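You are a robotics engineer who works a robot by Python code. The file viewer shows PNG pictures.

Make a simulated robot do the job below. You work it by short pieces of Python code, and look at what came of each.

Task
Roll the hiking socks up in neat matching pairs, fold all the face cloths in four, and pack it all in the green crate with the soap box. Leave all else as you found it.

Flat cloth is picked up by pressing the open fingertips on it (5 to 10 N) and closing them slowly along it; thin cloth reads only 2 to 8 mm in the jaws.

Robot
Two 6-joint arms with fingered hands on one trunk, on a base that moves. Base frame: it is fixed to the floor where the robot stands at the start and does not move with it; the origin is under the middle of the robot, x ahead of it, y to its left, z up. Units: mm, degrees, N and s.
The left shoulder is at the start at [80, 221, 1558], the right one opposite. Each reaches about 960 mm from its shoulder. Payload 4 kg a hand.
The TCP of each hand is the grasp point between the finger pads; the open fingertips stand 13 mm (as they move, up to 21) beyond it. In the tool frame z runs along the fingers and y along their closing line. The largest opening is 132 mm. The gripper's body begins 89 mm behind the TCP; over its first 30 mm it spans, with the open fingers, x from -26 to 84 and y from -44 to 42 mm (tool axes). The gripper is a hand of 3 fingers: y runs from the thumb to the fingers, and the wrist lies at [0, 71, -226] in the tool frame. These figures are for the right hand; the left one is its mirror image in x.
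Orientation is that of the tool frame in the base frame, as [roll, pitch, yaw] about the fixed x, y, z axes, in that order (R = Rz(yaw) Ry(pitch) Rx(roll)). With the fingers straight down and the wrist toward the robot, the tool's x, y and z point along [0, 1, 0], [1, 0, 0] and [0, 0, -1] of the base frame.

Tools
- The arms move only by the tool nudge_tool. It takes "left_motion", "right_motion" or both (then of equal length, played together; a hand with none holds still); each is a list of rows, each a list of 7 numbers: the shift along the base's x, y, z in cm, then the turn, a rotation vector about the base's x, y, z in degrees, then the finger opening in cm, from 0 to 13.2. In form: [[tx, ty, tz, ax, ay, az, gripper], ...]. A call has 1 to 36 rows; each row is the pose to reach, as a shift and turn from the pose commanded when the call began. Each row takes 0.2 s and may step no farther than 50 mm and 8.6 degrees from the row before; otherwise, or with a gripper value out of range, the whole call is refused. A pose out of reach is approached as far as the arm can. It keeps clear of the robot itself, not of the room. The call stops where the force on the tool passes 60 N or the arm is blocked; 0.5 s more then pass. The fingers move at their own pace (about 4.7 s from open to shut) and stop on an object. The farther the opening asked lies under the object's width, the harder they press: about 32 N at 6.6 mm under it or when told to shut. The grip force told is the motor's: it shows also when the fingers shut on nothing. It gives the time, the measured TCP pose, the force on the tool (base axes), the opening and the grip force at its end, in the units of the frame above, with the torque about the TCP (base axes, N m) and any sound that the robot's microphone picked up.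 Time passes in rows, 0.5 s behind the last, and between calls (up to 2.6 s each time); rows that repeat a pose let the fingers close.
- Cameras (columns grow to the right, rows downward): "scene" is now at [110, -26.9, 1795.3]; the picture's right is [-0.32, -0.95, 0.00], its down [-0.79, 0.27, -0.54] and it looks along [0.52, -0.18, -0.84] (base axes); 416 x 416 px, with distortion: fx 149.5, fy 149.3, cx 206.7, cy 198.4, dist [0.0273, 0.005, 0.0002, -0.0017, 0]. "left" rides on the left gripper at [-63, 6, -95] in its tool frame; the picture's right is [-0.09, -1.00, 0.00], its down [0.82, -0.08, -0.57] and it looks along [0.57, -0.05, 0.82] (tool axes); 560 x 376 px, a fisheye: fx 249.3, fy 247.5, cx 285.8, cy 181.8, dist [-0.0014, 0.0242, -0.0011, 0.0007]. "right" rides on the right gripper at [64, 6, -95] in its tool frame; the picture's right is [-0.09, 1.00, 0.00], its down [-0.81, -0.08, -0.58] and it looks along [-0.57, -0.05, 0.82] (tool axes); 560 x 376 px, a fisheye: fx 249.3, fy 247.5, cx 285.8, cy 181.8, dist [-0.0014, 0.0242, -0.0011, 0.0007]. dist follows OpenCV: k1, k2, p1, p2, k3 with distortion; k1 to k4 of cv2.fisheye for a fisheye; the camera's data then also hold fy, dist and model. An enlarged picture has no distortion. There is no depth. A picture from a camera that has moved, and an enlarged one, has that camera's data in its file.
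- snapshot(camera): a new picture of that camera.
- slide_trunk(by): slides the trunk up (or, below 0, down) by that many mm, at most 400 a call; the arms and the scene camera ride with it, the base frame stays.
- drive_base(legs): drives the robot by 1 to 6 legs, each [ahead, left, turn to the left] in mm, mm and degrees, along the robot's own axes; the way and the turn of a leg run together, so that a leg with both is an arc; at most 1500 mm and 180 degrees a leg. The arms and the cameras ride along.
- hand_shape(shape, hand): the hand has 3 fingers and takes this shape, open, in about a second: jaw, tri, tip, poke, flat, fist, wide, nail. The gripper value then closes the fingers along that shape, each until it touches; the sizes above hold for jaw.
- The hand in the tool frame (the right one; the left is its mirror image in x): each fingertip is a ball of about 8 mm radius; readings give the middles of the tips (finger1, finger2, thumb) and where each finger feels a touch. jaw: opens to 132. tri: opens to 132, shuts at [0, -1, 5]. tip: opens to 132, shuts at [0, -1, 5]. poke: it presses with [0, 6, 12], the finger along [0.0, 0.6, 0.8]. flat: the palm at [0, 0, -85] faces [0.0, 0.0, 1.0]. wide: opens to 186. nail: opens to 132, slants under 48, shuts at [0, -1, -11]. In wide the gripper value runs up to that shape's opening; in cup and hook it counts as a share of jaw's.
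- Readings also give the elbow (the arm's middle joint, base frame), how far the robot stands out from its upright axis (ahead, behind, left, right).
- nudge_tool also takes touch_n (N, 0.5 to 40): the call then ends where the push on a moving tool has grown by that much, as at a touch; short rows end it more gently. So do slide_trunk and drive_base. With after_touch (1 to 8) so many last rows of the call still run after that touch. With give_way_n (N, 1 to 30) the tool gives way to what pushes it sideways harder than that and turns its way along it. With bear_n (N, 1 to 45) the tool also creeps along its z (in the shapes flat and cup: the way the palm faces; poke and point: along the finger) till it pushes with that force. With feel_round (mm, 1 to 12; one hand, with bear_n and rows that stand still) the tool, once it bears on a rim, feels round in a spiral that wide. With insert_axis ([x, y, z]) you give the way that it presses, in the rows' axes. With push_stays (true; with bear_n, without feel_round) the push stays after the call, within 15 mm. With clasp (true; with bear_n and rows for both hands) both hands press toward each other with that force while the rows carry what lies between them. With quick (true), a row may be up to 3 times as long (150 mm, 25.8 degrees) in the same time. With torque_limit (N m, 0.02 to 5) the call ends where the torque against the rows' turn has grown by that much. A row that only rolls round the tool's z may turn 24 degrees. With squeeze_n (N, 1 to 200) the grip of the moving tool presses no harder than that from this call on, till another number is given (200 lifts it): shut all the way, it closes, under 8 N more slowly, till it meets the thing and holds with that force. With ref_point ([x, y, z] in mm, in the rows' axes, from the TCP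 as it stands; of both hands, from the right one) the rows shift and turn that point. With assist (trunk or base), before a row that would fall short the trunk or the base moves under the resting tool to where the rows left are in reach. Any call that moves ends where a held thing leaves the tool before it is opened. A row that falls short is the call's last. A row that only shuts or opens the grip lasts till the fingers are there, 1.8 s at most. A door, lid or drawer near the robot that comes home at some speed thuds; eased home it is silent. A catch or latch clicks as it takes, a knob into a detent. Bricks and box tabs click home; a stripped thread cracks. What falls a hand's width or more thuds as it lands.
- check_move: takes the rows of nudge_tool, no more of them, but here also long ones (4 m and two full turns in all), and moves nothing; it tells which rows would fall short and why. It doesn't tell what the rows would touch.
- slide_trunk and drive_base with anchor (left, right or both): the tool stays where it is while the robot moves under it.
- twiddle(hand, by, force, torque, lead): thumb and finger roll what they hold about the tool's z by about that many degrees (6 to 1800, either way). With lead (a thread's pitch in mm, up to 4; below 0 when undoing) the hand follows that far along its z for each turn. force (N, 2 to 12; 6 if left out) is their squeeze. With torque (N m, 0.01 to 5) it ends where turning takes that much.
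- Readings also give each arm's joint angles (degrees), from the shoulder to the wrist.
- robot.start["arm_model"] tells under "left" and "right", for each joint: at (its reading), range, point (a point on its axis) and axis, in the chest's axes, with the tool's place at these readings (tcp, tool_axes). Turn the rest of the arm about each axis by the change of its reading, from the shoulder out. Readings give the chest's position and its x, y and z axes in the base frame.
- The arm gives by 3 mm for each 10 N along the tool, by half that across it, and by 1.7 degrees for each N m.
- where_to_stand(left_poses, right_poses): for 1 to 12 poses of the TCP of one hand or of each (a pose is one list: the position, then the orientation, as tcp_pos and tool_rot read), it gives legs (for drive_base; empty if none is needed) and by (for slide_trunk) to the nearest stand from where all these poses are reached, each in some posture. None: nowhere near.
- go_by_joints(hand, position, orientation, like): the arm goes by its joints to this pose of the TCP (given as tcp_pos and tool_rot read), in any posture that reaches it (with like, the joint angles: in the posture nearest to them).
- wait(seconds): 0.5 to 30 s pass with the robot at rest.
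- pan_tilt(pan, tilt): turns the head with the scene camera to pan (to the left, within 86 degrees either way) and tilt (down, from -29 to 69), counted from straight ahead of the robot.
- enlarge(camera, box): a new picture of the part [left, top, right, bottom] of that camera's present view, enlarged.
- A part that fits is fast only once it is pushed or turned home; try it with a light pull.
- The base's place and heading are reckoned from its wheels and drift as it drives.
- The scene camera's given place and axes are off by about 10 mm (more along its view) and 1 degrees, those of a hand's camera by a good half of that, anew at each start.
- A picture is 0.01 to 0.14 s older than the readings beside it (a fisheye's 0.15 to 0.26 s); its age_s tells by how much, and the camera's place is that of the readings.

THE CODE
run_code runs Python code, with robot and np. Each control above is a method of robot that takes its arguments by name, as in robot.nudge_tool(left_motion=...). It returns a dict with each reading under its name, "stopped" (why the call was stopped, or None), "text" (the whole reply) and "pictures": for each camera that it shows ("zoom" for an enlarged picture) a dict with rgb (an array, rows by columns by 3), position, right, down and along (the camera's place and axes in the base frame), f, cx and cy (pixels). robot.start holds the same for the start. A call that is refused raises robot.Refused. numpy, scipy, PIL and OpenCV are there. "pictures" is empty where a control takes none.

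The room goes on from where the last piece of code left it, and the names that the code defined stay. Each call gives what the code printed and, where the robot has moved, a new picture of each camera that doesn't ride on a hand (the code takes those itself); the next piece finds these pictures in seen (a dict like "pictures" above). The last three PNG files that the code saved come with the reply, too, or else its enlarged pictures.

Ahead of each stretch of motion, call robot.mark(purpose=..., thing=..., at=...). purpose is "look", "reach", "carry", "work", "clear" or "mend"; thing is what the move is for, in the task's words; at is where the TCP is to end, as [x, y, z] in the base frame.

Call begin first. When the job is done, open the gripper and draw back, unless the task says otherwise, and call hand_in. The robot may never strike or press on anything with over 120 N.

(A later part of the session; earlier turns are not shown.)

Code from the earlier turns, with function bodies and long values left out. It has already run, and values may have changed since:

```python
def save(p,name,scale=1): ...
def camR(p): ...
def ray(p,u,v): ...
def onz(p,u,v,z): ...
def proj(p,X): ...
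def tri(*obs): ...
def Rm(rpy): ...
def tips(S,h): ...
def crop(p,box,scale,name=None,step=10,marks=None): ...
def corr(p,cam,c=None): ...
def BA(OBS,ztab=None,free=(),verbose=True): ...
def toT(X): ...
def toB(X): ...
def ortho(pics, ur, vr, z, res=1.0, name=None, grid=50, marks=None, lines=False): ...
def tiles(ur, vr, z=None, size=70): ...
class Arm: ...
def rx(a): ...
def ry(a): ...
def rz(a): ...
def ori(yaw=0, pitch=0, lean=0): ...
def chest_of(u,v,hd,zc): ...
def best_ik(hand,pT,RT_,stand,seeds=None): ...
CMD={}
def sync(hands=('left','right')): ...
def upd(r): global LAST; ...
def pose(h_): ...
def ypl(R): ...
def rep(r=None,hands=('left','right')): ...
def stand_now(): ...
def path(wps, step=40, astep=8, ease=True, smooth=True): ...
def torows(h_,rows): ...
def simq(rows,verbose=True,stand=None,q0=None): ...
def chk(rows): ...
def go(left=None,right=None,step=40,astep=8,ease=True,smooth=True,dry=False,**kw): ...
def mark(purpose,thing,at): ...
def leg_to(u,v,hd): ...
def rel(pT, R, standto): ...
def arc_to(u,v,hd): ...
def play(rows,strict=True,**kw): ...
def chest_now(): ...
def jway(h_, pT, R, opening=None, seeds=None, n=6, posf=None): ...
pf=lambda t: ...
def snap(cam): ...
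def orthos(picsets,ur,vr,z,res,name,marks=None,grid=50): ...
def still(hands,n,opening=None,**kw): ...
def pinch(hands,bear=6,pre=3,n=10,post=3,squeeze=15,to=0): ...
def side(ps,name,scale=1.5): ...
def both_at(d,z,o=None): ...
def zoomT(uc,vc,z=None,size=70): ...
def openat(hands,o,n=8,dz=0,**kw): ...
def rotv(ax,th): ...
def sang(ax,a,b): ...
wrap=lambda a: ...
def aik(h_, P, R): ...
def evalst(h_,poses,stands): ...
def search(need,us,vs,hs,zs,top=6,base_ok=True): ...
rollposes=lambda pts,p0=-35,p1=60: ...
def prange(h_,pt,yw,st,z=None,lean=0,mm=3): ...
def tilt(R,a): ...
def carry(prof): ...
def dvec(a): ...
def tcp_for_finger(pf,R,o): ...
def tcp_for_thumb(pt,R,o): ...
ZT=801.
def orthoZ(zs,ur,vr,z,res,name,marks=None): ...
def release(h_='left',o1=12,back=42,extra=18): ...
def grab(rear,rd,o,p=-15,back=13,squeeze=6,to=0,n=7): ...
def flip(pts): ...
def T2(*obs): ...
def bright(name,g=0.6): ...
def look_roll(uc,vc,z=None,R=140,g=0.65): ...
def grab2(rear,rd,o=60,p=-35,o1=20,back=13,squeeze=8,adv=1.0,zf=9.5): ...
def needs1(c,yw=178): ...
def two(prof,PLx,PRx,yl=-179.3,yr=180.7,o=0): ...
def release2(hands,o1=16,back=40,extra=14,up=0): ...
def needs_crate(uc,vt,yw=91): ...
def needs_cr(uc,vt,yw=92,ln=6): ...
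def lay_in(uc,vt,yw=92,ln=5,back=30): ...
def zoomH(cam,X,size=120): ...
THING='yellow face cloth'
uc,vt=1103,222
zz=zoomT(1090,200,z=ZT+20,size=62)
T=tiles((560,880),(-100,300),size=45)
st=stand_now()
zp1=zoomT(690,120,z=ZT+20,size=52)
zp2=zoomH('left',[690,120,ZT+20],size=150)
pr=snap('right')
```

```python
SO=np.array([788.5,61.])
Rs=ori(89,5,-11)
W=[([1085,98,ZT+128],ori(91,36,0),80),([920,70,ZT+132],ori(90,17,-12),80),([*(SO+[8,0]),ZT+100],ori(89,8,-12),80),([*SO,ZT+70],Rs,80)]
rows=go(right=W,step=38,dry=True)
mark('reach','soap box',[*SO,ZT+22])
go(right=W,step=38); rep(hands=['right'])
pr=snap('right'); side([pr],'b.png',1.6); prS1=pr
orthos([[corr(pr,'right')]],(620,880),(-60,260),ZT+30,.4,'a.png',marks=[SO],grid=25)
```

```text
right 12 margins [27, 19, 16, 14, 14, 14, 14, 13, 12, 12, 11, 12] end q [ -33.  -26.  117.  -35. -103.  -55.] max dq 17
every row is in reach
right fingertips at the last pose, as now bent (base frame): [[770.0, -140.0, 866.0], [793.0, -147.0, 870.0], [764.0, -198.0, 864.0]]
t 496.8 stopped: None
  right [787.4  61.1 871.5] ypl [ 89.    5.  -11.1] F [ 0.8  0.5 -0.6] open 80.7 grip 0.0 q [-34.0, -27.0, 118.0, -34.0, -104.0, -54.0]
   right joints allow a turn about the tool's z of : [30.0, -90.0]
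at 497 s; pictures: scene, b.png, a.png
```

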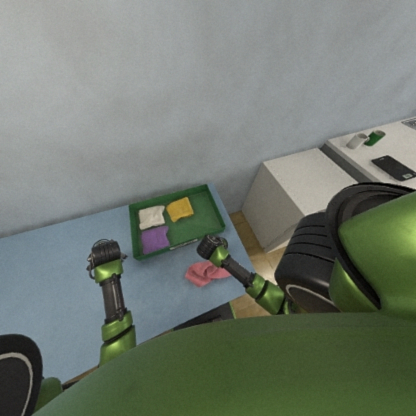

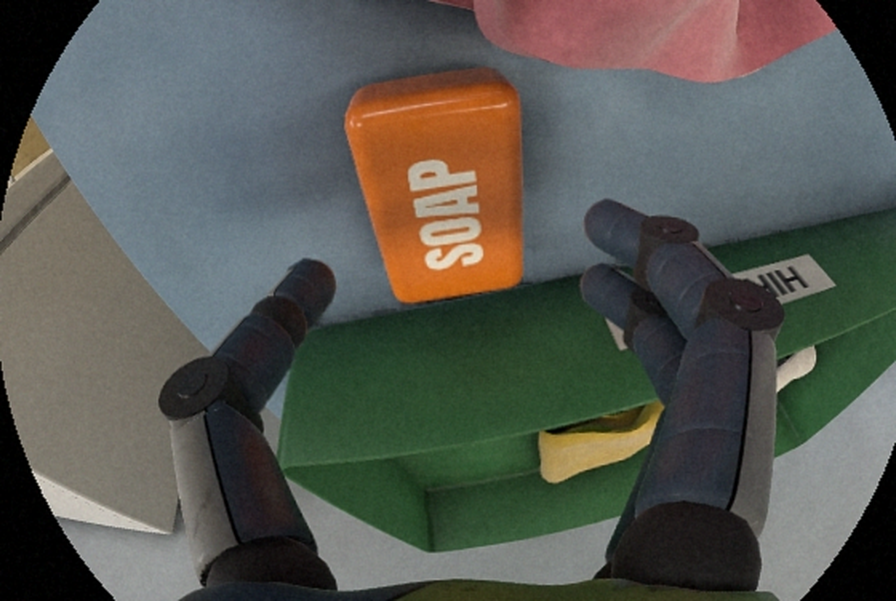

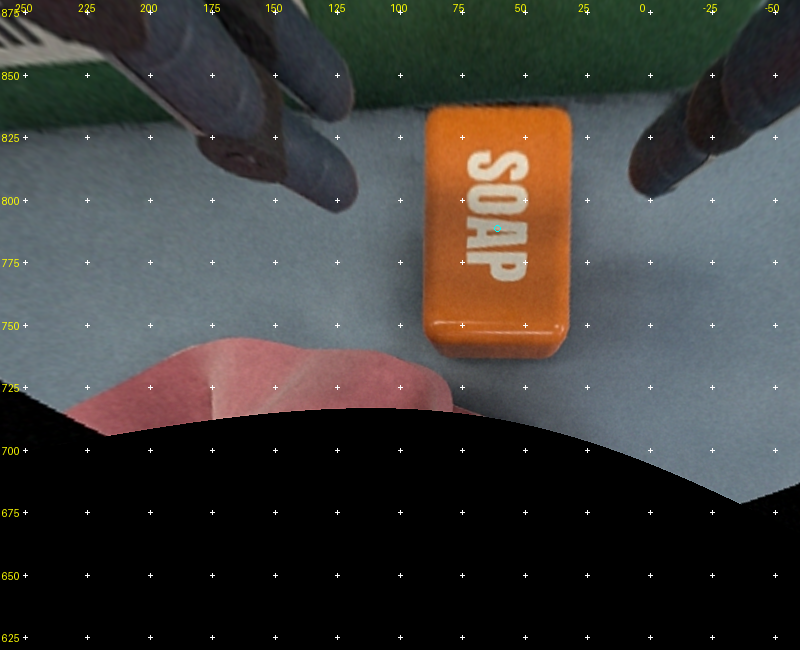

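```python
SO=np.array([790.,61.])
go(right=[([*SO,ZT+21],Rs,76)],step=22); rep(hands=['right'])
still(['right'],4,opening=46,squeeze_n=10); rep(hands=['right'])
side([snap('right')],'b.png',1.4)
T=tiles((820,1230),(-100,520),size=70)
ortho(T,(820,1230),(-100,520),ZT+4,res=.6,name='a.png',grid=50)
```

```text
t 498.1 stopped: None
  right [789.1  61.2 822.5] ypl [ 89.   5. -11.] F [ 0.4  0.2 -0.7] open 76.2 grip 0.2 q [-34.0, -25.0, 109.0, -34.0, -97.0, -50.0]
   right joints allow a turn about the tool's z of : [240.0, -90.0]
t 499.8 stopped: None
  right [789.1  61.  822.2] ypl [ 89.   5. -11.] F [ 0.6  0.3 -0.7] open 56.1 grip 10.2 q [-34.0, -25.0, 109.0, -34.0, -97.0, -50.0]
   left_mean force : [0.51, -0.2, -0.55]
   right_mean force : [0.55, 0.06, -0.68]
   right_touch : [[11.4, 29.9, 4.0], [-11.7, 30.8, 3.8], [0.0, -30.1, 4.0]]
   right joints allow a turn about the tool's z of : [240.0, -90.0]
at 500 s; pictures: scene, b.png, a.png
```

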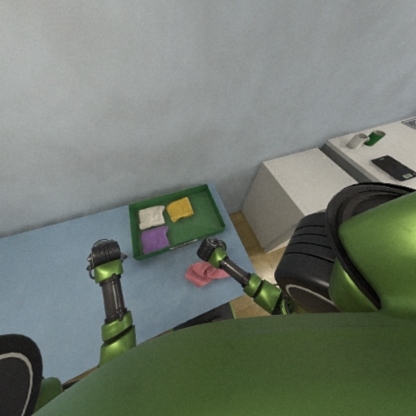

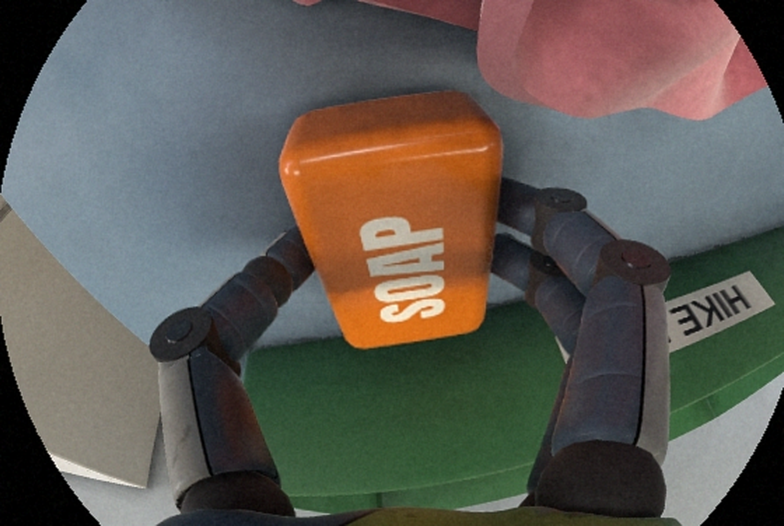

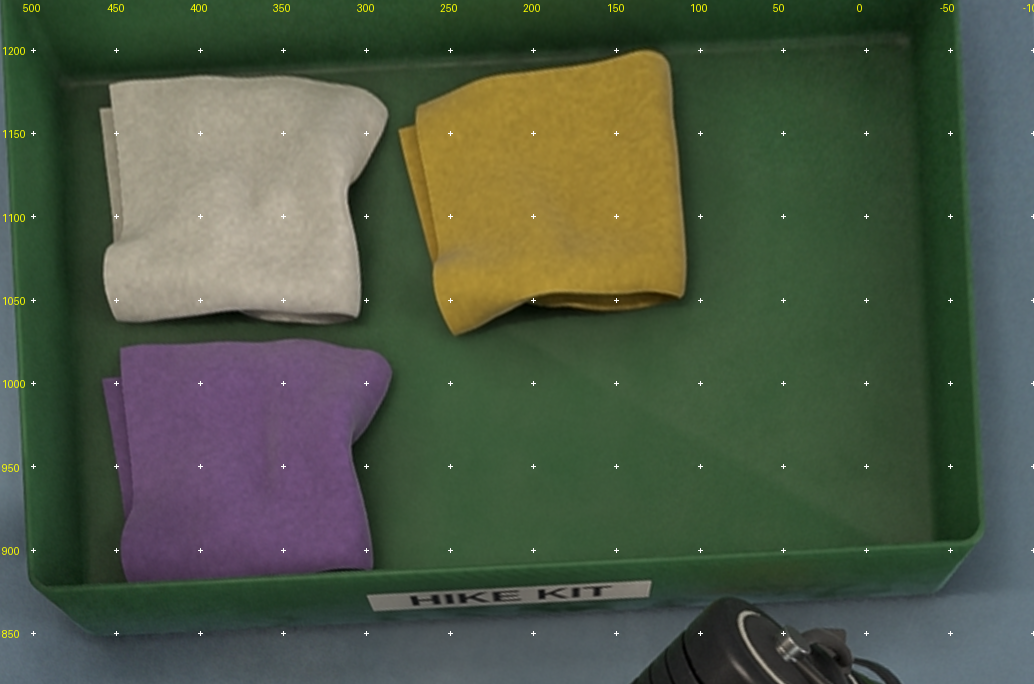

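```python
SP=np.array([1150.,49.])
Rp=ori(91.3,5,-11)
W=[([790,61,ZT+95],Rs,46),([815,60,ZT+130],ori(89,8,-13),46),([900,57,ZT+130],ori(90,8,-13),46),([1090,51,ZT+95],Rp,46),([*SP,ZT+58],Rp,46)]
rows=go(right=W,step=34,dry=True)
print([ (round(r[0][0]),round(r[0][2]-ZT)) for r in rows['right']])
mark('carry','soap box',[*SP,ZT+24])
go(right=W,step=34); rep(hands=['right'])
side([snap('right')],'b.png',1.4)
zz=zoomT(1140,40,z=ZT+40,size=62); save(zz,'a.png',1.6)
```

```text
right 15 margins [16, 12, 8, 8, 10, 11, 12, 13, 14, 16, 19, 22, 26, 31, 34] end q [-10.  28.  54. -37. -81. -70.] max dq 12
every row is in reach
right fingertips at the last pose, as now bent (base frame): [[1114.0, -249.0, 855.0], [1137.0, -254.0, 860.0], [1105.0, -321.0, 853.0]]
[(790, 38), (790, 71), (792, 105), (813, 130), (846, 130), (880, 130), (913, 130), (947, 127), (980, 123), (1013, 116), (1045, 108), (1078, 99), (1109, 87), (1137, 68), (1150, 58)]
t 503.5 stopped: None
  right [1149.3   49.2  859.5] ypl [ 91.5   5.3 -11. ] F [ 0.1  0.1 -2.1] open 56.1 grip 9.7 q [-10.0, 27.0, 56.0, -36.0, -82.0, -71.0]
   right_touch : [[11.3, 30.5, 5.4], [-11.8, 31.1, 4.5], [0.9, -30.0, 3.4]]
   right joints allow a turn about the tool's z of : [260.0, -80.0]
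at 503 s; pictures: scene, b.png, a.png
```

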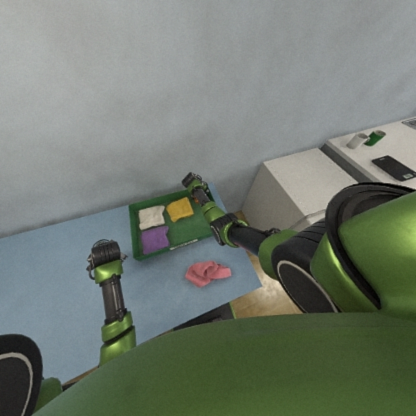

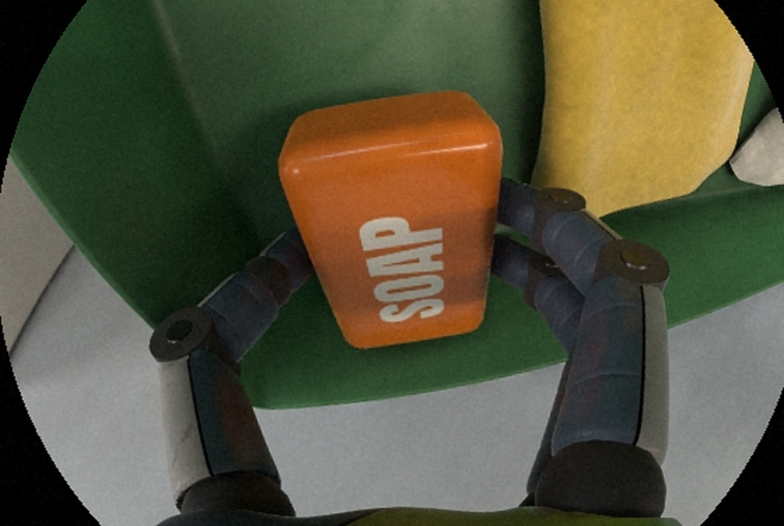

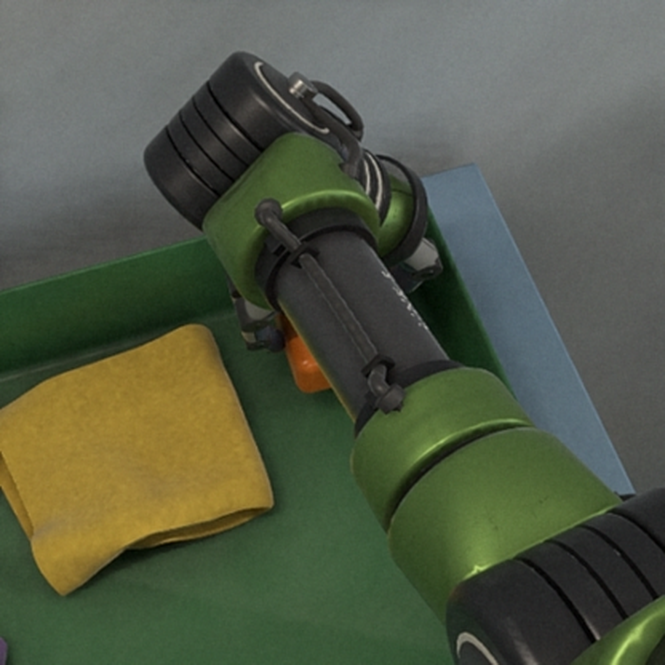

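```python
r=go(right=[([*SP,ZT+19],Rp,46)],step=5,ease=False,touch_n=4); rep(hands=['right'])
```

```text
t 505.8 stopped: stopped in row 8 (right hand): the force on the tool changed by as much as was asked; the commanded pose now lies on the row's line, as far along as the tool got
  right [1150.4   49.4  826. ] ypl [ 91.4   5.2 -10.9] F [ 0.8  0.  -0.8] open 56.1 grip 10.5 q [-10.0, 29.0, 47.0, -37.0, -76.0, -66.0]
   right_touch : [[11.1, 30.2, 5.0], [-11.8, 30.6, 4.1], [0.4, -29.8, 3.0]]
   right joints allow a turn about the tool's z of : [40.0, -80.0]
   stopped in row 8 (right hand) : the force on the tool changed by as much as was asked; the commanded pose now lies on the row's line, as far along as the tool got
at 506 s; pictures: scene
```

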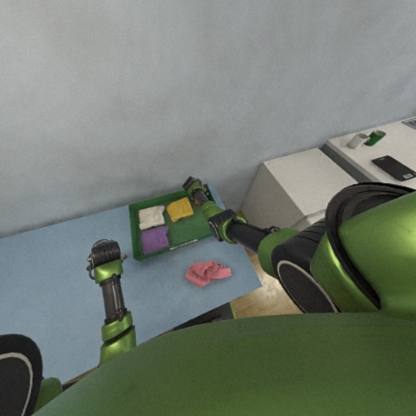

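```python
mark('clear','soap box',[*SP,ZT+110])
openat(['right'],69,n=3); rep(hands=['right'])
need={'right':[([690,75,ZT+50],ori(yw,pp)) for yw in (85,100) for pp in (50,70)]+[([700,-30,ZT+130],ori(90,45)),([720,150,ZT+400],ori(130,20))]}
search(need,[200,240,280,320,360,400],[180,220,260,320],[1.2],[1400,1482,1560,1620],top=12)
print(np.round(evalst('right',need['right'],[(260,220,1.2,1482),(260,220,1.2,1560),(320,220,1.2,1482)])[1]))
```

```text
t 508.4 stopped: None
  right [1149.4   49.   826.4] ypl [ 91.5   5.2 -11. ] F [ 0.7 -0.2 -0.8] open 68.1 grip 0.1 q [-10.0, 29.0, 47.0, -37.0, -76.0, -67.0]
   left_mean force : [0.56, -0.88, -0.55]
   right_mean force : [0.7, -0.14, -0.84]
   right joints allow a turn about the tool's z of : [40.0, -80.0]
[ 400.   320.     1.2 1620. ] -3.2
[ 360.   320.     1.2 1620. ] -3.3
[ 320.   260.     1.2 1620. ] -5.3
[ 360.   260.     1.2 1620. ] -6.3
[ 320.   220.     1.2 1620. ] -6.5
[ 400.   260.     1.2 1620. ] -7.1
[ 320.   180.     1.2 1620. ] -7.7
[ 200.   180.     1.2 1560. ] -8.0
[ 360.   220.     1.2 1620. ] -8.2
[ 400.   220.     1.2 1620. ] -9.5
[ 360.   180.     1.2 1620. ] -9.7
[ 240.   260.     1.2 1560. ] -10.3
[[ 27.  41.  28.]
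 [ 29.  31.  27.]
 [ 25.  39.  25.]
 [ 24.  19.  22.]
 [ 11.  24.  11.]
 [-23. -12. -29.]]
at 508 s; pictures: scene
```

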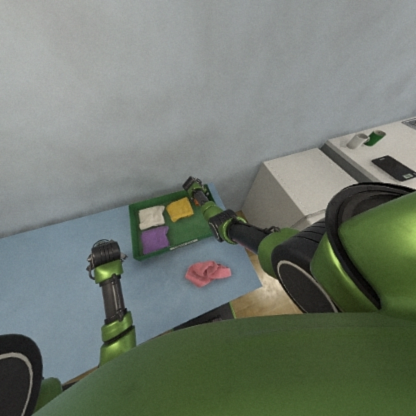

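```python
r=upd(robot.slide_trunk(by=78)); sync(); print(r['stopped'])
THING='pink face cloth'
mark('reach',THING,[700,-30,ZT+145])
W=[([1100,40,ZT+135],ori(91,15,-8),44),([935,-35,ZT+148],ori(90,45,0),44)]
go(right=W,step=38)
lg=arc_to(260,215,1.2); print(lg)
r=upd(robot.drive_base(legs=[lg])); sync(); print(r['stopped'],stand_now()); rep()
prP1=snap('right'); side([prP1],'b.png',1.8)
zP1=zoomT(690,110,z=ZT+25,size=50); save(zP1,'a.png',1.8)
zPr=zoomH('right',[690,80,ZT+40],size=200); save(zPr,'c.png',1.6)
```

```text
None
[-230.23126012048414, 9.431754618940476, 0.027282510325570497]
None (np.float64(265.5196827045879), np.float64(218.4709319256339), np.float64(1.072717489674428), 1560.6)
t 514.6 stopped: None
  left [ 653.   526.4 1018.3] ypl [-137.7   -5.1   -0.3] F [ 0.5  0.  -0.6] open 39.6 grip 0.0 q [5.0, -21.0, 124.0, -27.0, -67.0, -141.0]
  right [714.7 -30.7 949.4] ypl [90.  44.9  0.1] F [-0.2 -0.4 -0.8] open 42.3 grip 0.0 q [22.0, 1.0, 91.0, 5.0, -94.0, -111.0]
at 515 s; pictures: scene, b.png, a.png, c.png
```

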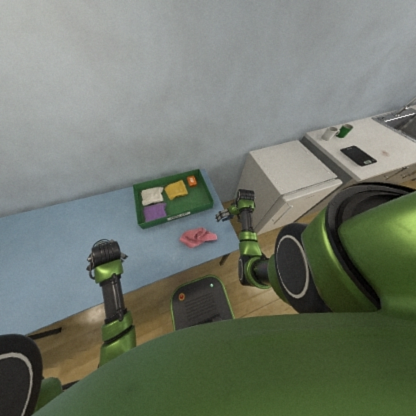

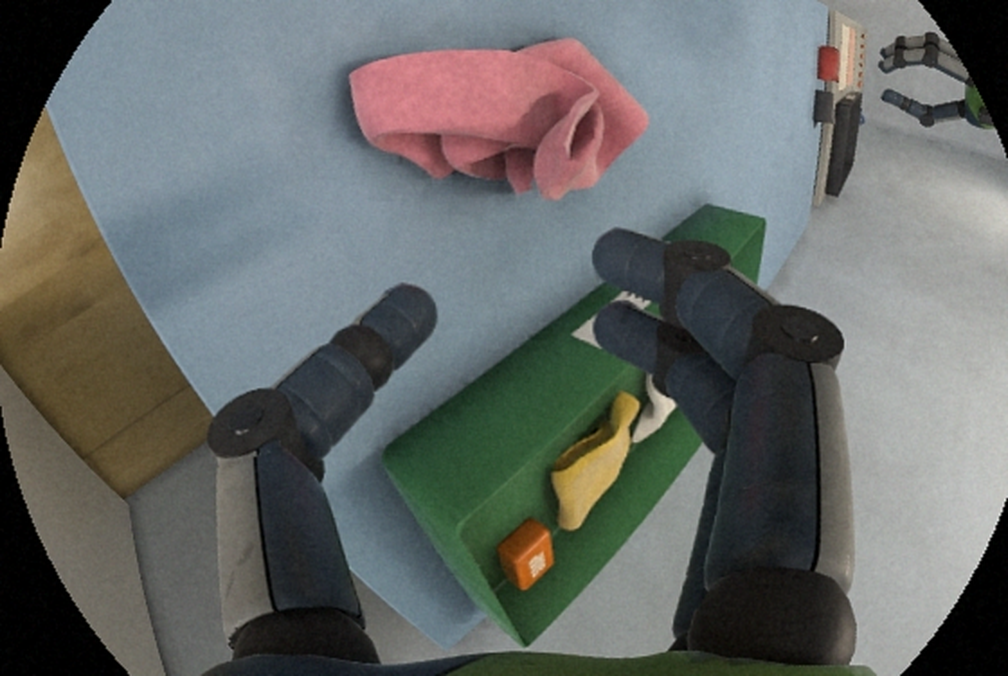

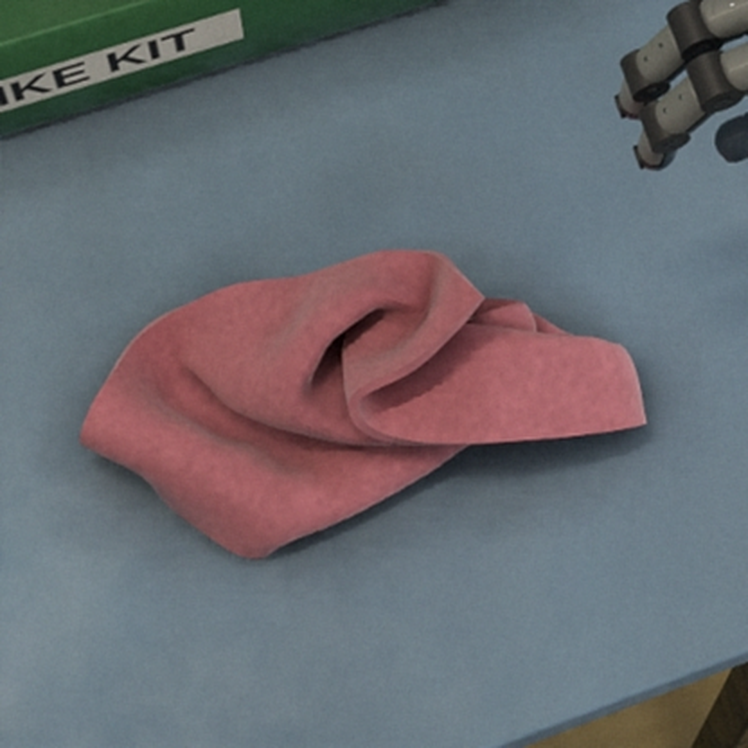

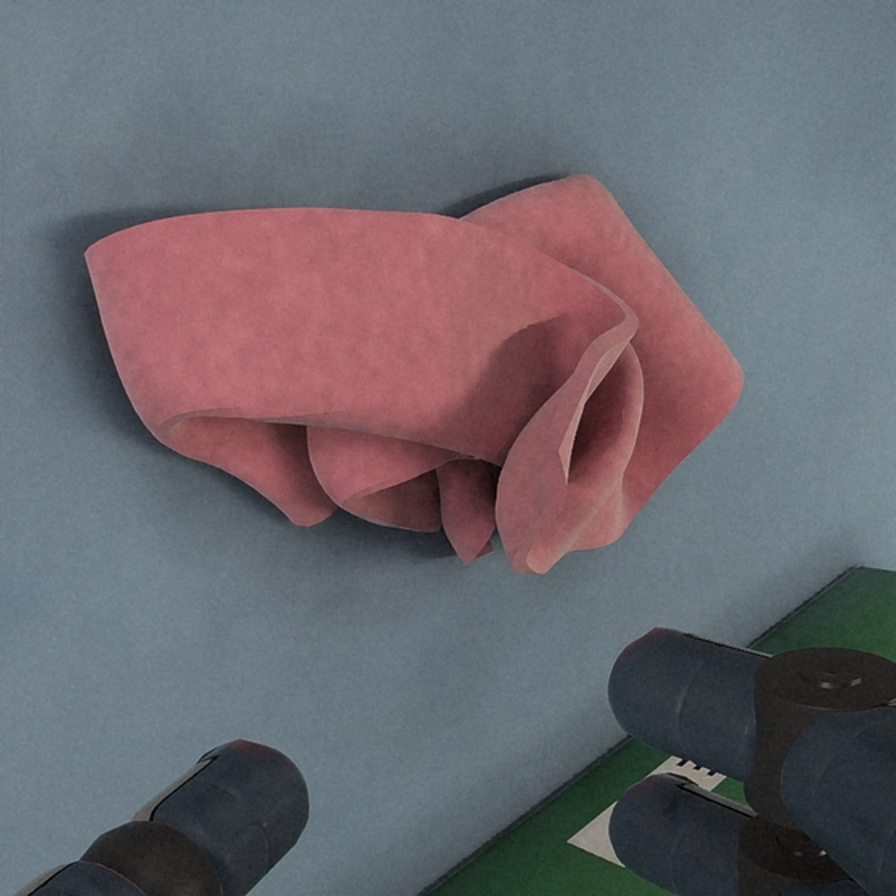

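```python
for nm,a_,b_ in [('corner',(485,298),(572,456)),('nearfold',(352,410),(636,322)),('fartop',(437,254),(540,572)),('nearright',(647,424),(85,253)),('rightfar',(622,345),(160,432)),('left',(81,437),(743,375)),('nearleft',(255,557),(585,175))]:
    print(nm,*[np.round(x,1) for x in T2((zP1,'scene',*a_,1.8),(zPr,'right',*b_,1.6))])
zPr2=zoomH('right',[700,80,ZT+50],size=70); save(zPr2,'c.png',1.6)
zL=zoomH('left',[690,100,ZT+40],size=90); save(zL,'b.png',1.6)
```

```text
Traceback (most recent call last):
  File "code144", line 2, in <module>
    print(nm,*[np.round(x,1) for x in T2((zP1,'scene',*a_,1.8),(zPr,'right',*b_,1.6))])
                                      ~~^^^^^^^^^^^^^^^^^^^^^^^^^^^^^^^^^^^^^^^^^^^^^
  File "code55", line 2, in T2
    X,e_=tri(*[(corr(p_,c_),*h(x,y,s_)) for p_,c_,x,y,s_ in obs]); X=toT(X); X[2]-=ZT; return X,e_
                             ~^^^^^^^^
TypeError: 'str' object is not callable
at 515 s; pictures: none, as the robot has not moved
```

```python
def unscale(x,y,s_): return ((x+.5)/s_-.5,(y+.5)/s_-.5)
def T2(*obs):
    X,e_=tri(*[(corr(p_,c_),*unscale(x,y,s_)) for p_,c_,x,y,s_ in obs]); X=toT(X); X[2]-=ZT; return X,e_
for nm,a_,b_ in [('corner',(485,298),(572,456)),('nearfold',(352,410),(636,322)),('fartop',(437,254),(540,572)),('nearright',(647,424),(85,253)),('rightfar',(622,345),(160,432)),('left',(81,437),(743,375)),('nearleft',(255,557),(585,175))]:
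    print(nm,*[np.round(x,1) for x in T2((zP1,'scene',*a_,1.8),(zPr,'right',*b_,1.6))])
zPr2=zoomH('right',[700,80,ZT+50],size=70); save(zPr2,'c.png',1.6)
zL=zoomH('left',[690,100,ZT+40],size=90); save(zL,'b.png',1.6)
```

```text
corner [692.5  66.6  90.6] [2.5 2.5]
nearfold [672.2 131.   61.5] [3.4 3.4]
fartop [725.4  77.7  69.3] [3.1 3.1]
nearright [644.1   4.1   7.5] [1.5 1.5]
rightfar [679.2   4.9  17.7] [2.2 2.2]
left [703.1 243.6  31.9] [3.6 3.6]
nearleft [637.5 184.1   3.7] [1. 1.]
at 515 s; pictures: c.png, b.png
```

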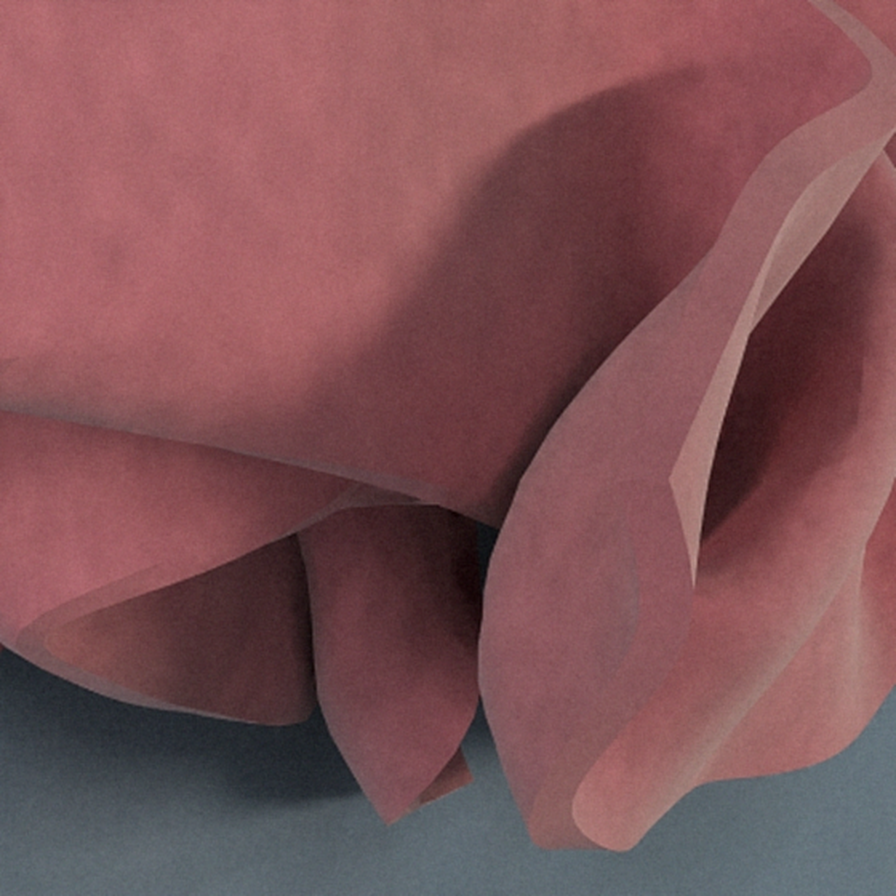

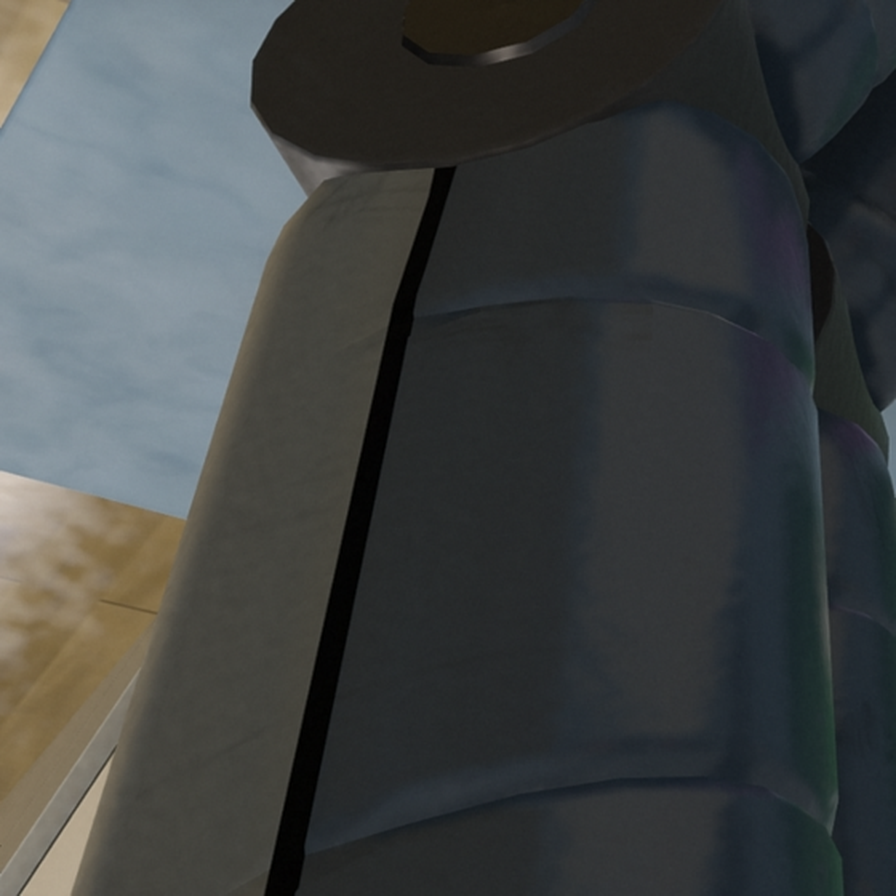

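```python
Rg=ori(86,52); zg=Rg[:,2]; print(zg)
G=np.array([695.,88.,ZT+72])
mark('reach',THING,G)
W=[(G-zg*62,Rg,36)]
go(right=W,step=30); rep(hands=['right'])
prP2=snap('right'); zP2=zoomH('right',G,size=190); save(zP2,'c.png',1.6)
zS2=zoomT(690,90,z=ZT+60,size=44); save(zS2,'a.png',1.8)
```

```text
[ 0.1  0.8 -0.6]
t 516.0 stopped: None
  right [690.9  39.6 911.6] ypl [86.2 51.8  0. ] F [ 0.7 -0.3  0. ] open 36.6 grip 0.1 q [17.0, -5.0, 88.0, 12.0, -86.0, -103.0]
   right joints allow a turn about the tool's z of : [50.0, -60.0]
at 516 s; pictures: scene, c.png, a.png
```

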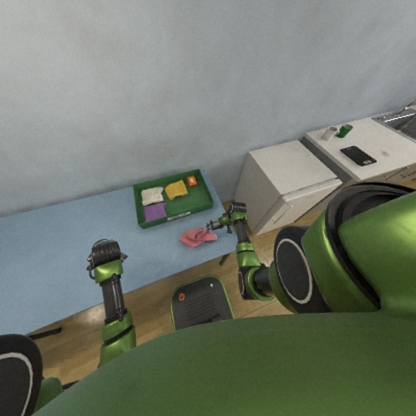

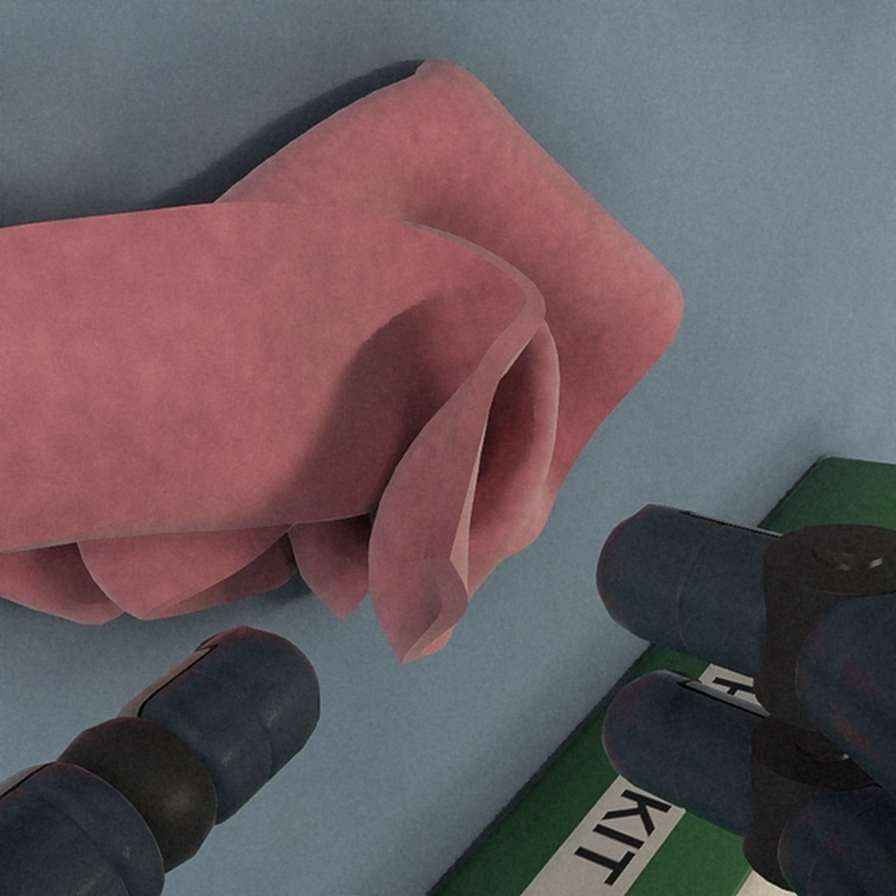

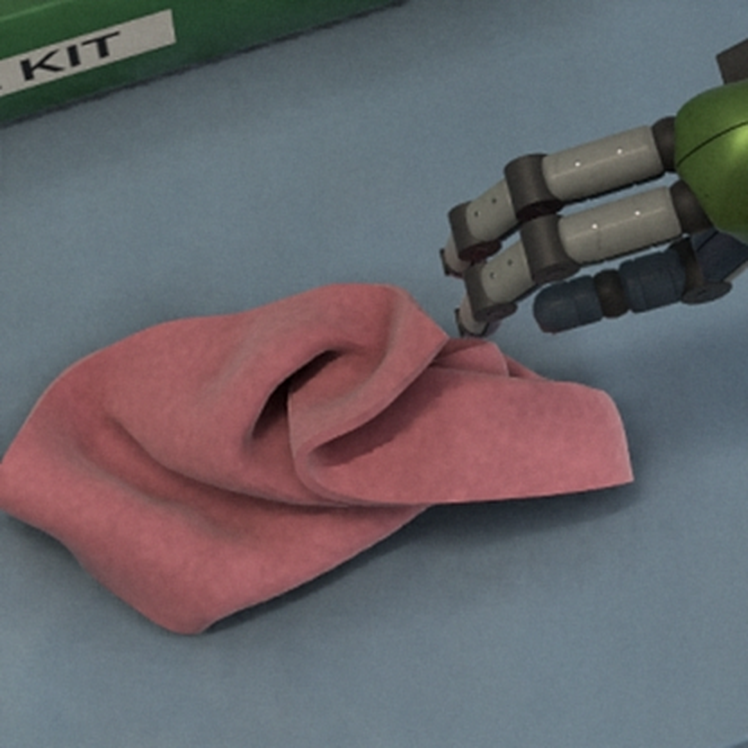

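```python
Xc,e_=T2((zPr2,'right',683,482,1.6),(zP2,'right',459,560,1.6),(zS2,'scene',449,339,1.8)); print(Xc,e_)
Xc2,e_=T2((zPr2,'right',683,482,1.6),(zP2,'right',459,560,1.6)); print(Xc2,e_)
Xe,e_=T2((zP2,'right',495,385,1.6),(zS2,'scene',385,410,1.8)); print('near edge',Xe,e_)
Xf,e_=T2((zP2,'right',404,662,1.6),(zS2,'scene',392,286,1.8)); print('far edge',Xf,e_)
for X_ in (Xc,Xc2,Xe,Xf): print(np.round(Rg.T@(X_+[0,0,ZT]-G),1))
```

```text
[691.7  66.8  89.3] [2.3, 1.1, 2.2]
[695.8  73.4  84. ] [0.6, 0.6]
near edge [674.9  95.6  78.5] [1.2, 1.2]
far edge [725.3  78.1  62. ] [0.1, 0.1]
[  1.8   0.4 -27.5]
[ -1.8   0.5 -18.8]
[20.6  8.9  0.9]
[-30.9 -12.7   0.1]
at 516 s; pictures: none, as the robot has not moved
```

```python
G2=G+zg*6+[3,0,0]
go(right=[(G2,Rg,34)],step=20); 
pa=snap('right')
mark('work',THING,G2)
still(['right'],6,opening=0,squeeze_n=15); CMD['right'][2]=0; rep(hands=['right'])
side([pa,snap('right')],'b.png',1.4)
zS2=zoomT(690,90,z=ZT+60,size=44); save(zS2,'a.png',1.8)
```

```text
t 520.9 stopped: None
  right [697.6  93.  870.3] ypl [86.2 51.9 -0. ] F [ 0.3 -0.3  0.3] open 10.5 grip 14.8 q [8.0, -4.0, 80.0, 12.0, -77.0, -95.0]
   left_mean force : [0.45, -0.95, -0.54]
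   right_mean force : [-0.01, -0.42, 0.31]
   right joints allow a turn about the tool's z of : [100.0, -60.0]
at 521 s; pictures: scene, b.png, a.png
```

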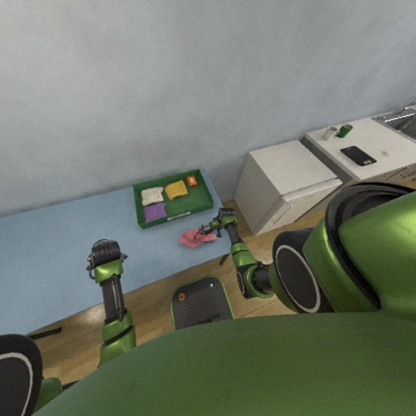

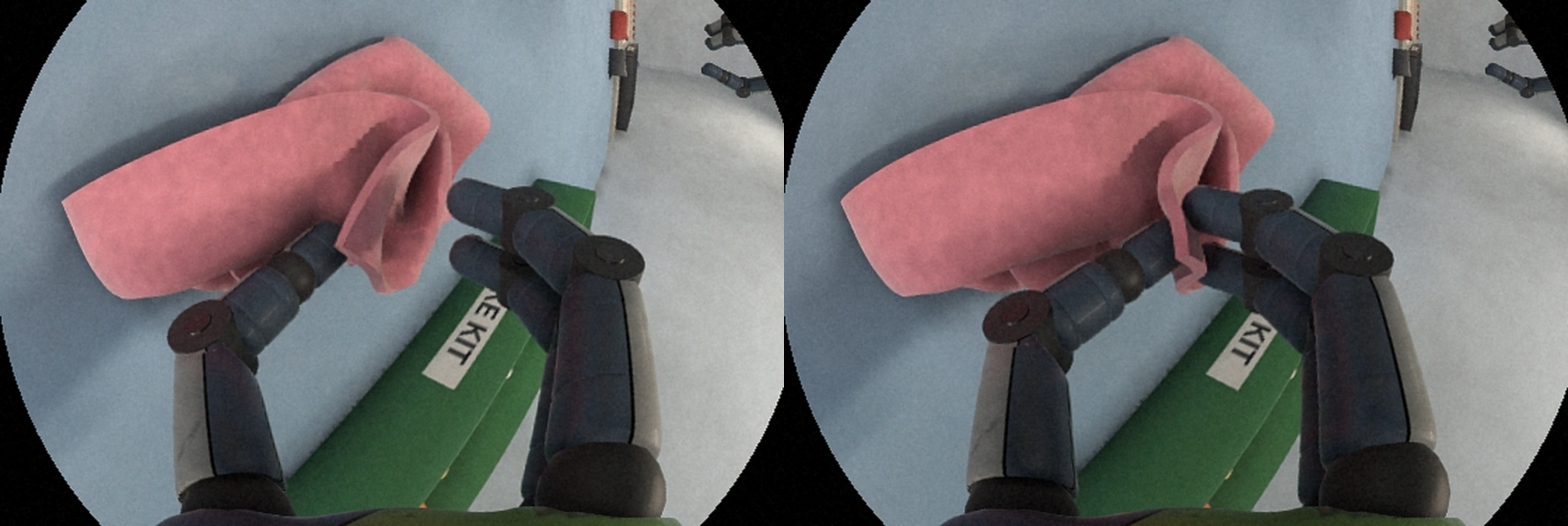

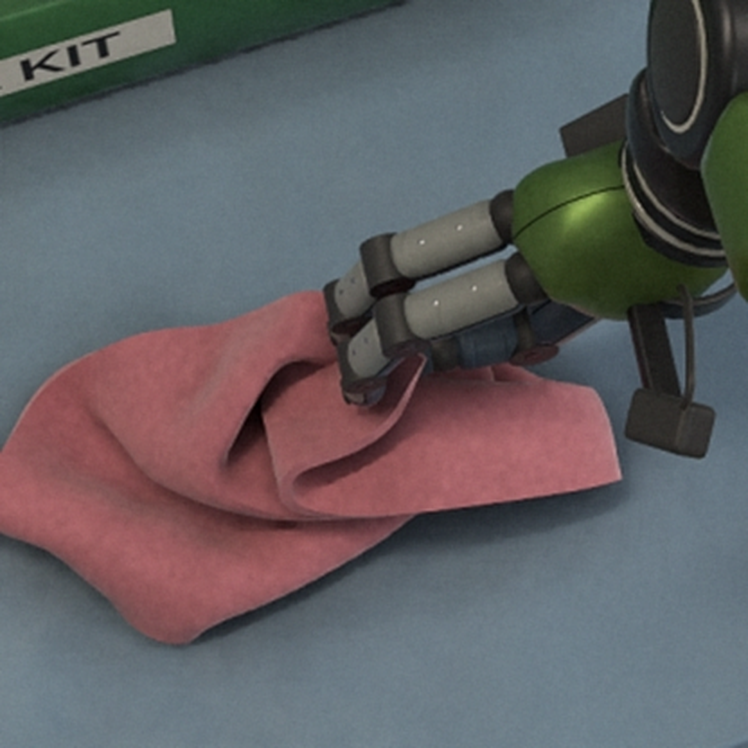

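```python
st=stand_now()
for P_ in ([740,200,ZT+410],[760,150,ZT+410],[880,250,ZT+490]):
  for yw,pp,ln in ((165,-45,0),(165,-55,0),(175,-45,0),(150,-45,0),(165,-45,15),(165,-45,25),(165,-45,-15)):
    q,m=evalst('right',[(P_,ori(yw,pp,ln))],[st]); print(P_,yw,pp,ln,np.round(m.ravel()),np.round(q[0,0]))
```

```text
[740, 200, 1211.0] 165 -45 0 [22.] [ -53.   -6.  125.  -74.  -74. -123.]
[740, 200, 1211.0] 165 -55 0 [25.] [ -55.   -9.  122.  -87.  -71. -112.]
[740, 200, 1211.0] 175 -45 0 [17.] [ -49.  -11.  130.  -66.  -63. -127.]
[740, 200, 1211.0] 150 -45 0 [26.] [ -55.    2.  117.  -83.  -89. -119.]
[740, 200, 1211.0] 165 -45 15 [30.] [ -55.    2.  116.  -83.  -85. -129.]
[740, 200, 1211.0] 165 -45 25 [24.] [ -55.    7.  108.  -88.  -91. -133.]
[740, 200, 1211.0] 165 -45 -15 [15.] [ -47.  -14.  132.  -66.  -59. -116.]
[760, 150, 1211.0] 165 -45 0 [18.] [ -43.  -10.  129.  -69.  -67. -125.]
[760, 150, 1211.0] 165 -55 0 [22.] [ -46.  -13.  125.  -84.  -63. -113.]
[760, 150, 1211.0] 175 -45 0 [14.] [ -39.  -14.  133.  -59.  -55. -131.]
[760, 150, 1211.0] 150 -45 0 [26.] [ -47.   -2.  121.  -80.  -82. -121.]
[760, 150, 1211.0] 165 -45 15 [27.] [ -48.   -2.  120.  -79.  -79. -131.]
[760, 150, 1211.0] 165 -45 25 [30.] [ -49.    3.  113.  -85.  -85. -134.]
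[760, 150, 1211.0] 165 -45 -15 [12.] [ -35.  -17.  135.  -57.  -50. -121.]
[880, 250, 1291.0] 165 -45 0 [37.] [ -42.   18.  110.  -65.  -69. -135.]
[880, 250, 1291.0] 165 -55 0 [39.] [ -44.   15.  108.  -77.  -62. -125.]
[880, 250, 1291.0] 175 -45 0 [30.] [ -39.   15.  115.  -53.  -61. -142.]
[880, 250, 1291.0] 150 -45 0 [34.] [ -44.   25.   99.  -77.  -81. -126.]
[880, 250, 1291.0] 165 -45 15 [36.] [ -45.   25.   98.  -77.  -78. -136.]
[880, 250, 1291.0] 165 -45 25 [32.] [ -46.   30.   89.  -84.  -83. -137.]
[880, 250, 1291.0] 165 -45 -15 [29.] [ -37.   12.  118.  -51.  -58. -133.]
at 521 s; pictures: none, as the robot has not moved
```

```python
H=np.array([745.,200.,ZT+425])
W=jway('right',H,ori(160,-42,8),0,n=8)
print([(np.round(w[0]),np.round(ypl(w[1]))) for w in W])
rows=go(right=W,step=30,dry=True)
mark('work',THING,H)
go(right=W,step=30); rep(hands=['right'])
side([snap('left'),snap('right')],'b.png',1.4)
zS2=zoomT(745,200,z=ZT+250,size=90); save(zS2,'a.png',1.5)
```

```text
[(array([704., 106., 914.]), array([104.,  40.,  -5.])), (array([710., 120., 958.]), array([118.,  28.,  -6.])), (array([ 716.,  133., 1003.]), array([128.,  15.,  -5.])), (array([ 722.,  146., 1048.]), array([137.,   3.,  -3.])), (array([ 727.,  160., 1092.]), array([145., -10.,  -0.])), (array([ 733.,  173., 1137.]), array([152., -21.,   3.])), (array([ 739.,  187., 1181.]), array([157., -32.,   6.])), (array([ 745.,  200., 1226.]), array([160., -42.,   8.]))]
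right 17 margins [37, 34, 32, 29, 27, 25, 23, 22, 21, 20, 21, 21, 22, 24, 26, 28, 28] end q [ -53.    4.  119.  -78.  -86. -130.] max dq 7
every row is in reach
right fingertips at the last pose, as now bent (base frame): [[759.0, -31.0, 1220.0], [775.0, -13.0, 1217.0], [775.0, -28.0, 1230.0]]
t 525.2 stopped: None
  right [ 744.6  200.6 1226.6] ypl [160.3 -41.8   8.1] F [ 1.1  1.6 -2. ] open 8.1 grip 15.3 q [-54.0, 4.0, 120.0, -78.0, -87.0, -130.0]
   right joints allow a turn about the tool's z of : [50.0, -40.0]
at 528 s; pictures: scene, b.png, a.png
```

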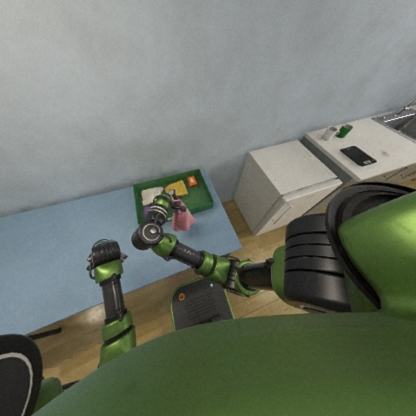

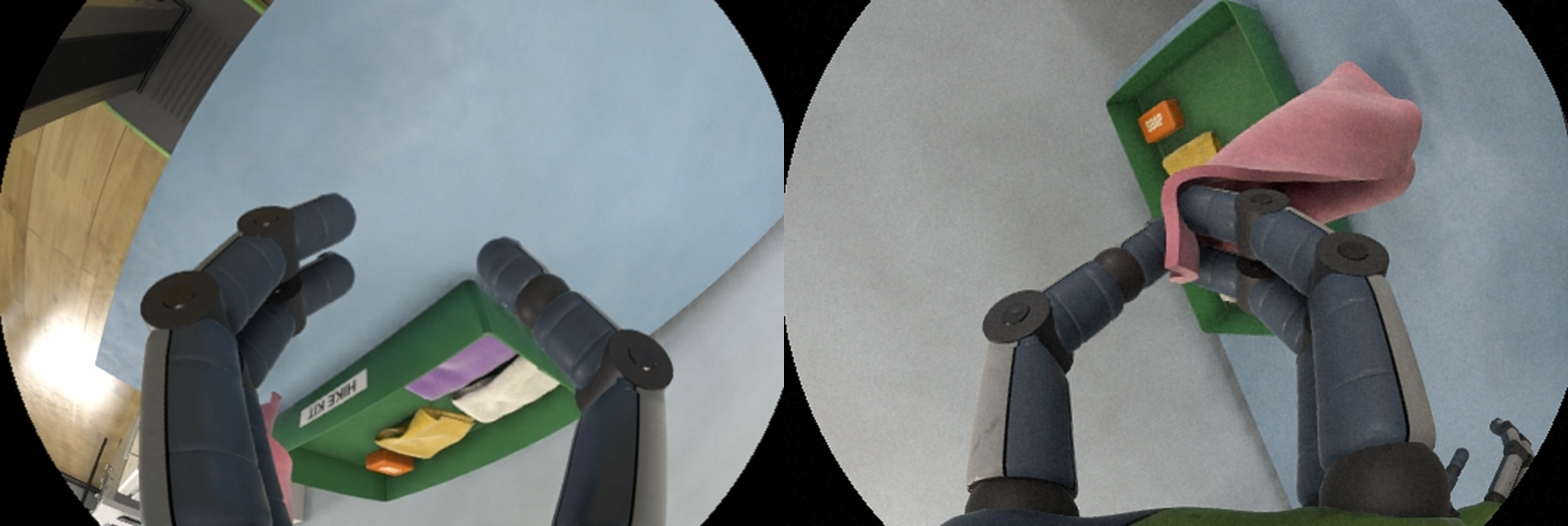

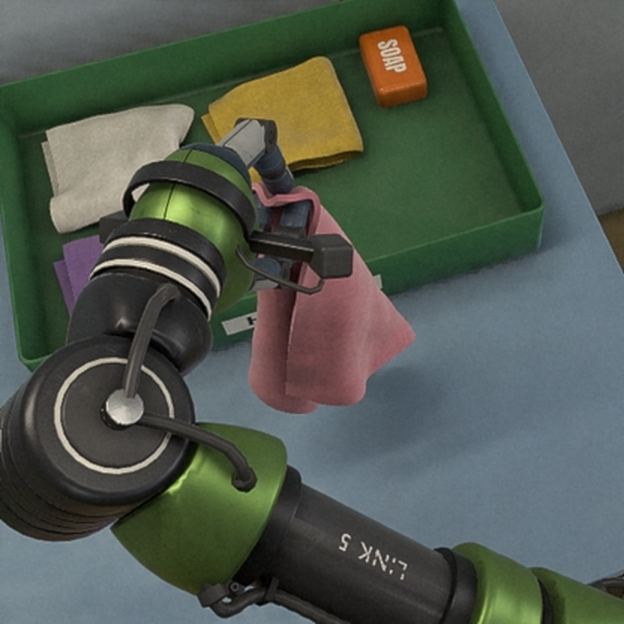

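```python
mark('carry',THING,[728,645,ZT+425])
lg=arc_to(248,660,1.3); print(lg)
r=upd(robot.drive_base(legs=[lg])); sync(); CMD['right'][2]=0; print(r['stopped'],stand_now()); rep()
side([snap('left'),snap('right')],'b.png',1.4)
zS2=zoomT(730,645,z=ZT+250,size=90); save(zS2,'a.png',1.5)
W=[([850,750,ZT+410],ori(160,-44,0),0),([880,770,ZT+370],ori(162,-45,0),0),([780,700,ZT+250],ori(172,-45),0),([680,625,ZT+125],ori(180,-44),0),([590,555,ZT+42],ori(182,-40),0)]
rows=go(right=W,step=32,dry=True)
```

```text
[-8.374344136441321, 441.79744639020885, 0.227282510325572]
None (np.float64(246.01716647967456), np.float64(645.9108714035644), np.float64(1.4727174896744284), 1560.6)
t 531.6 stopped: None
  left [ 629.3  958.9 1018.1] ypl [-137.2   -5.    -0.2] F [ 1.2  0.1 -0.6] open 39.6 grip 0.1 q [5.0, -21.0, 124.0, -27.0, -67.0, -141.0]
  right [ 724.2  633.4 1226.9] ypl [160.5 -41.9   8.1] F [ 1.1  1.8 -1.2] open 8.1 grip 15.6 q [-54.0, 4.0, 120.0, -79.0, -87.0, -130.0]
right 24 margins [29, 31, 33, 35, 38, 41, 44, 46, 49, 51, 52, 53, 55, 55, 56, 56, 55, 52, 50, 48, 46, 44, 43, 42] end q [-62. -24.  78. -99. -61. -54.] max dq 7
every row is in reach
right fingertips at the last pose, as now bent (base frame): [[719.0, 348.0, 836.0], [725.0, 371.0, 837.0], [731.0, 357.0, 847.0]]
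at 535 s; pictures: scene, b.png, a.png
```

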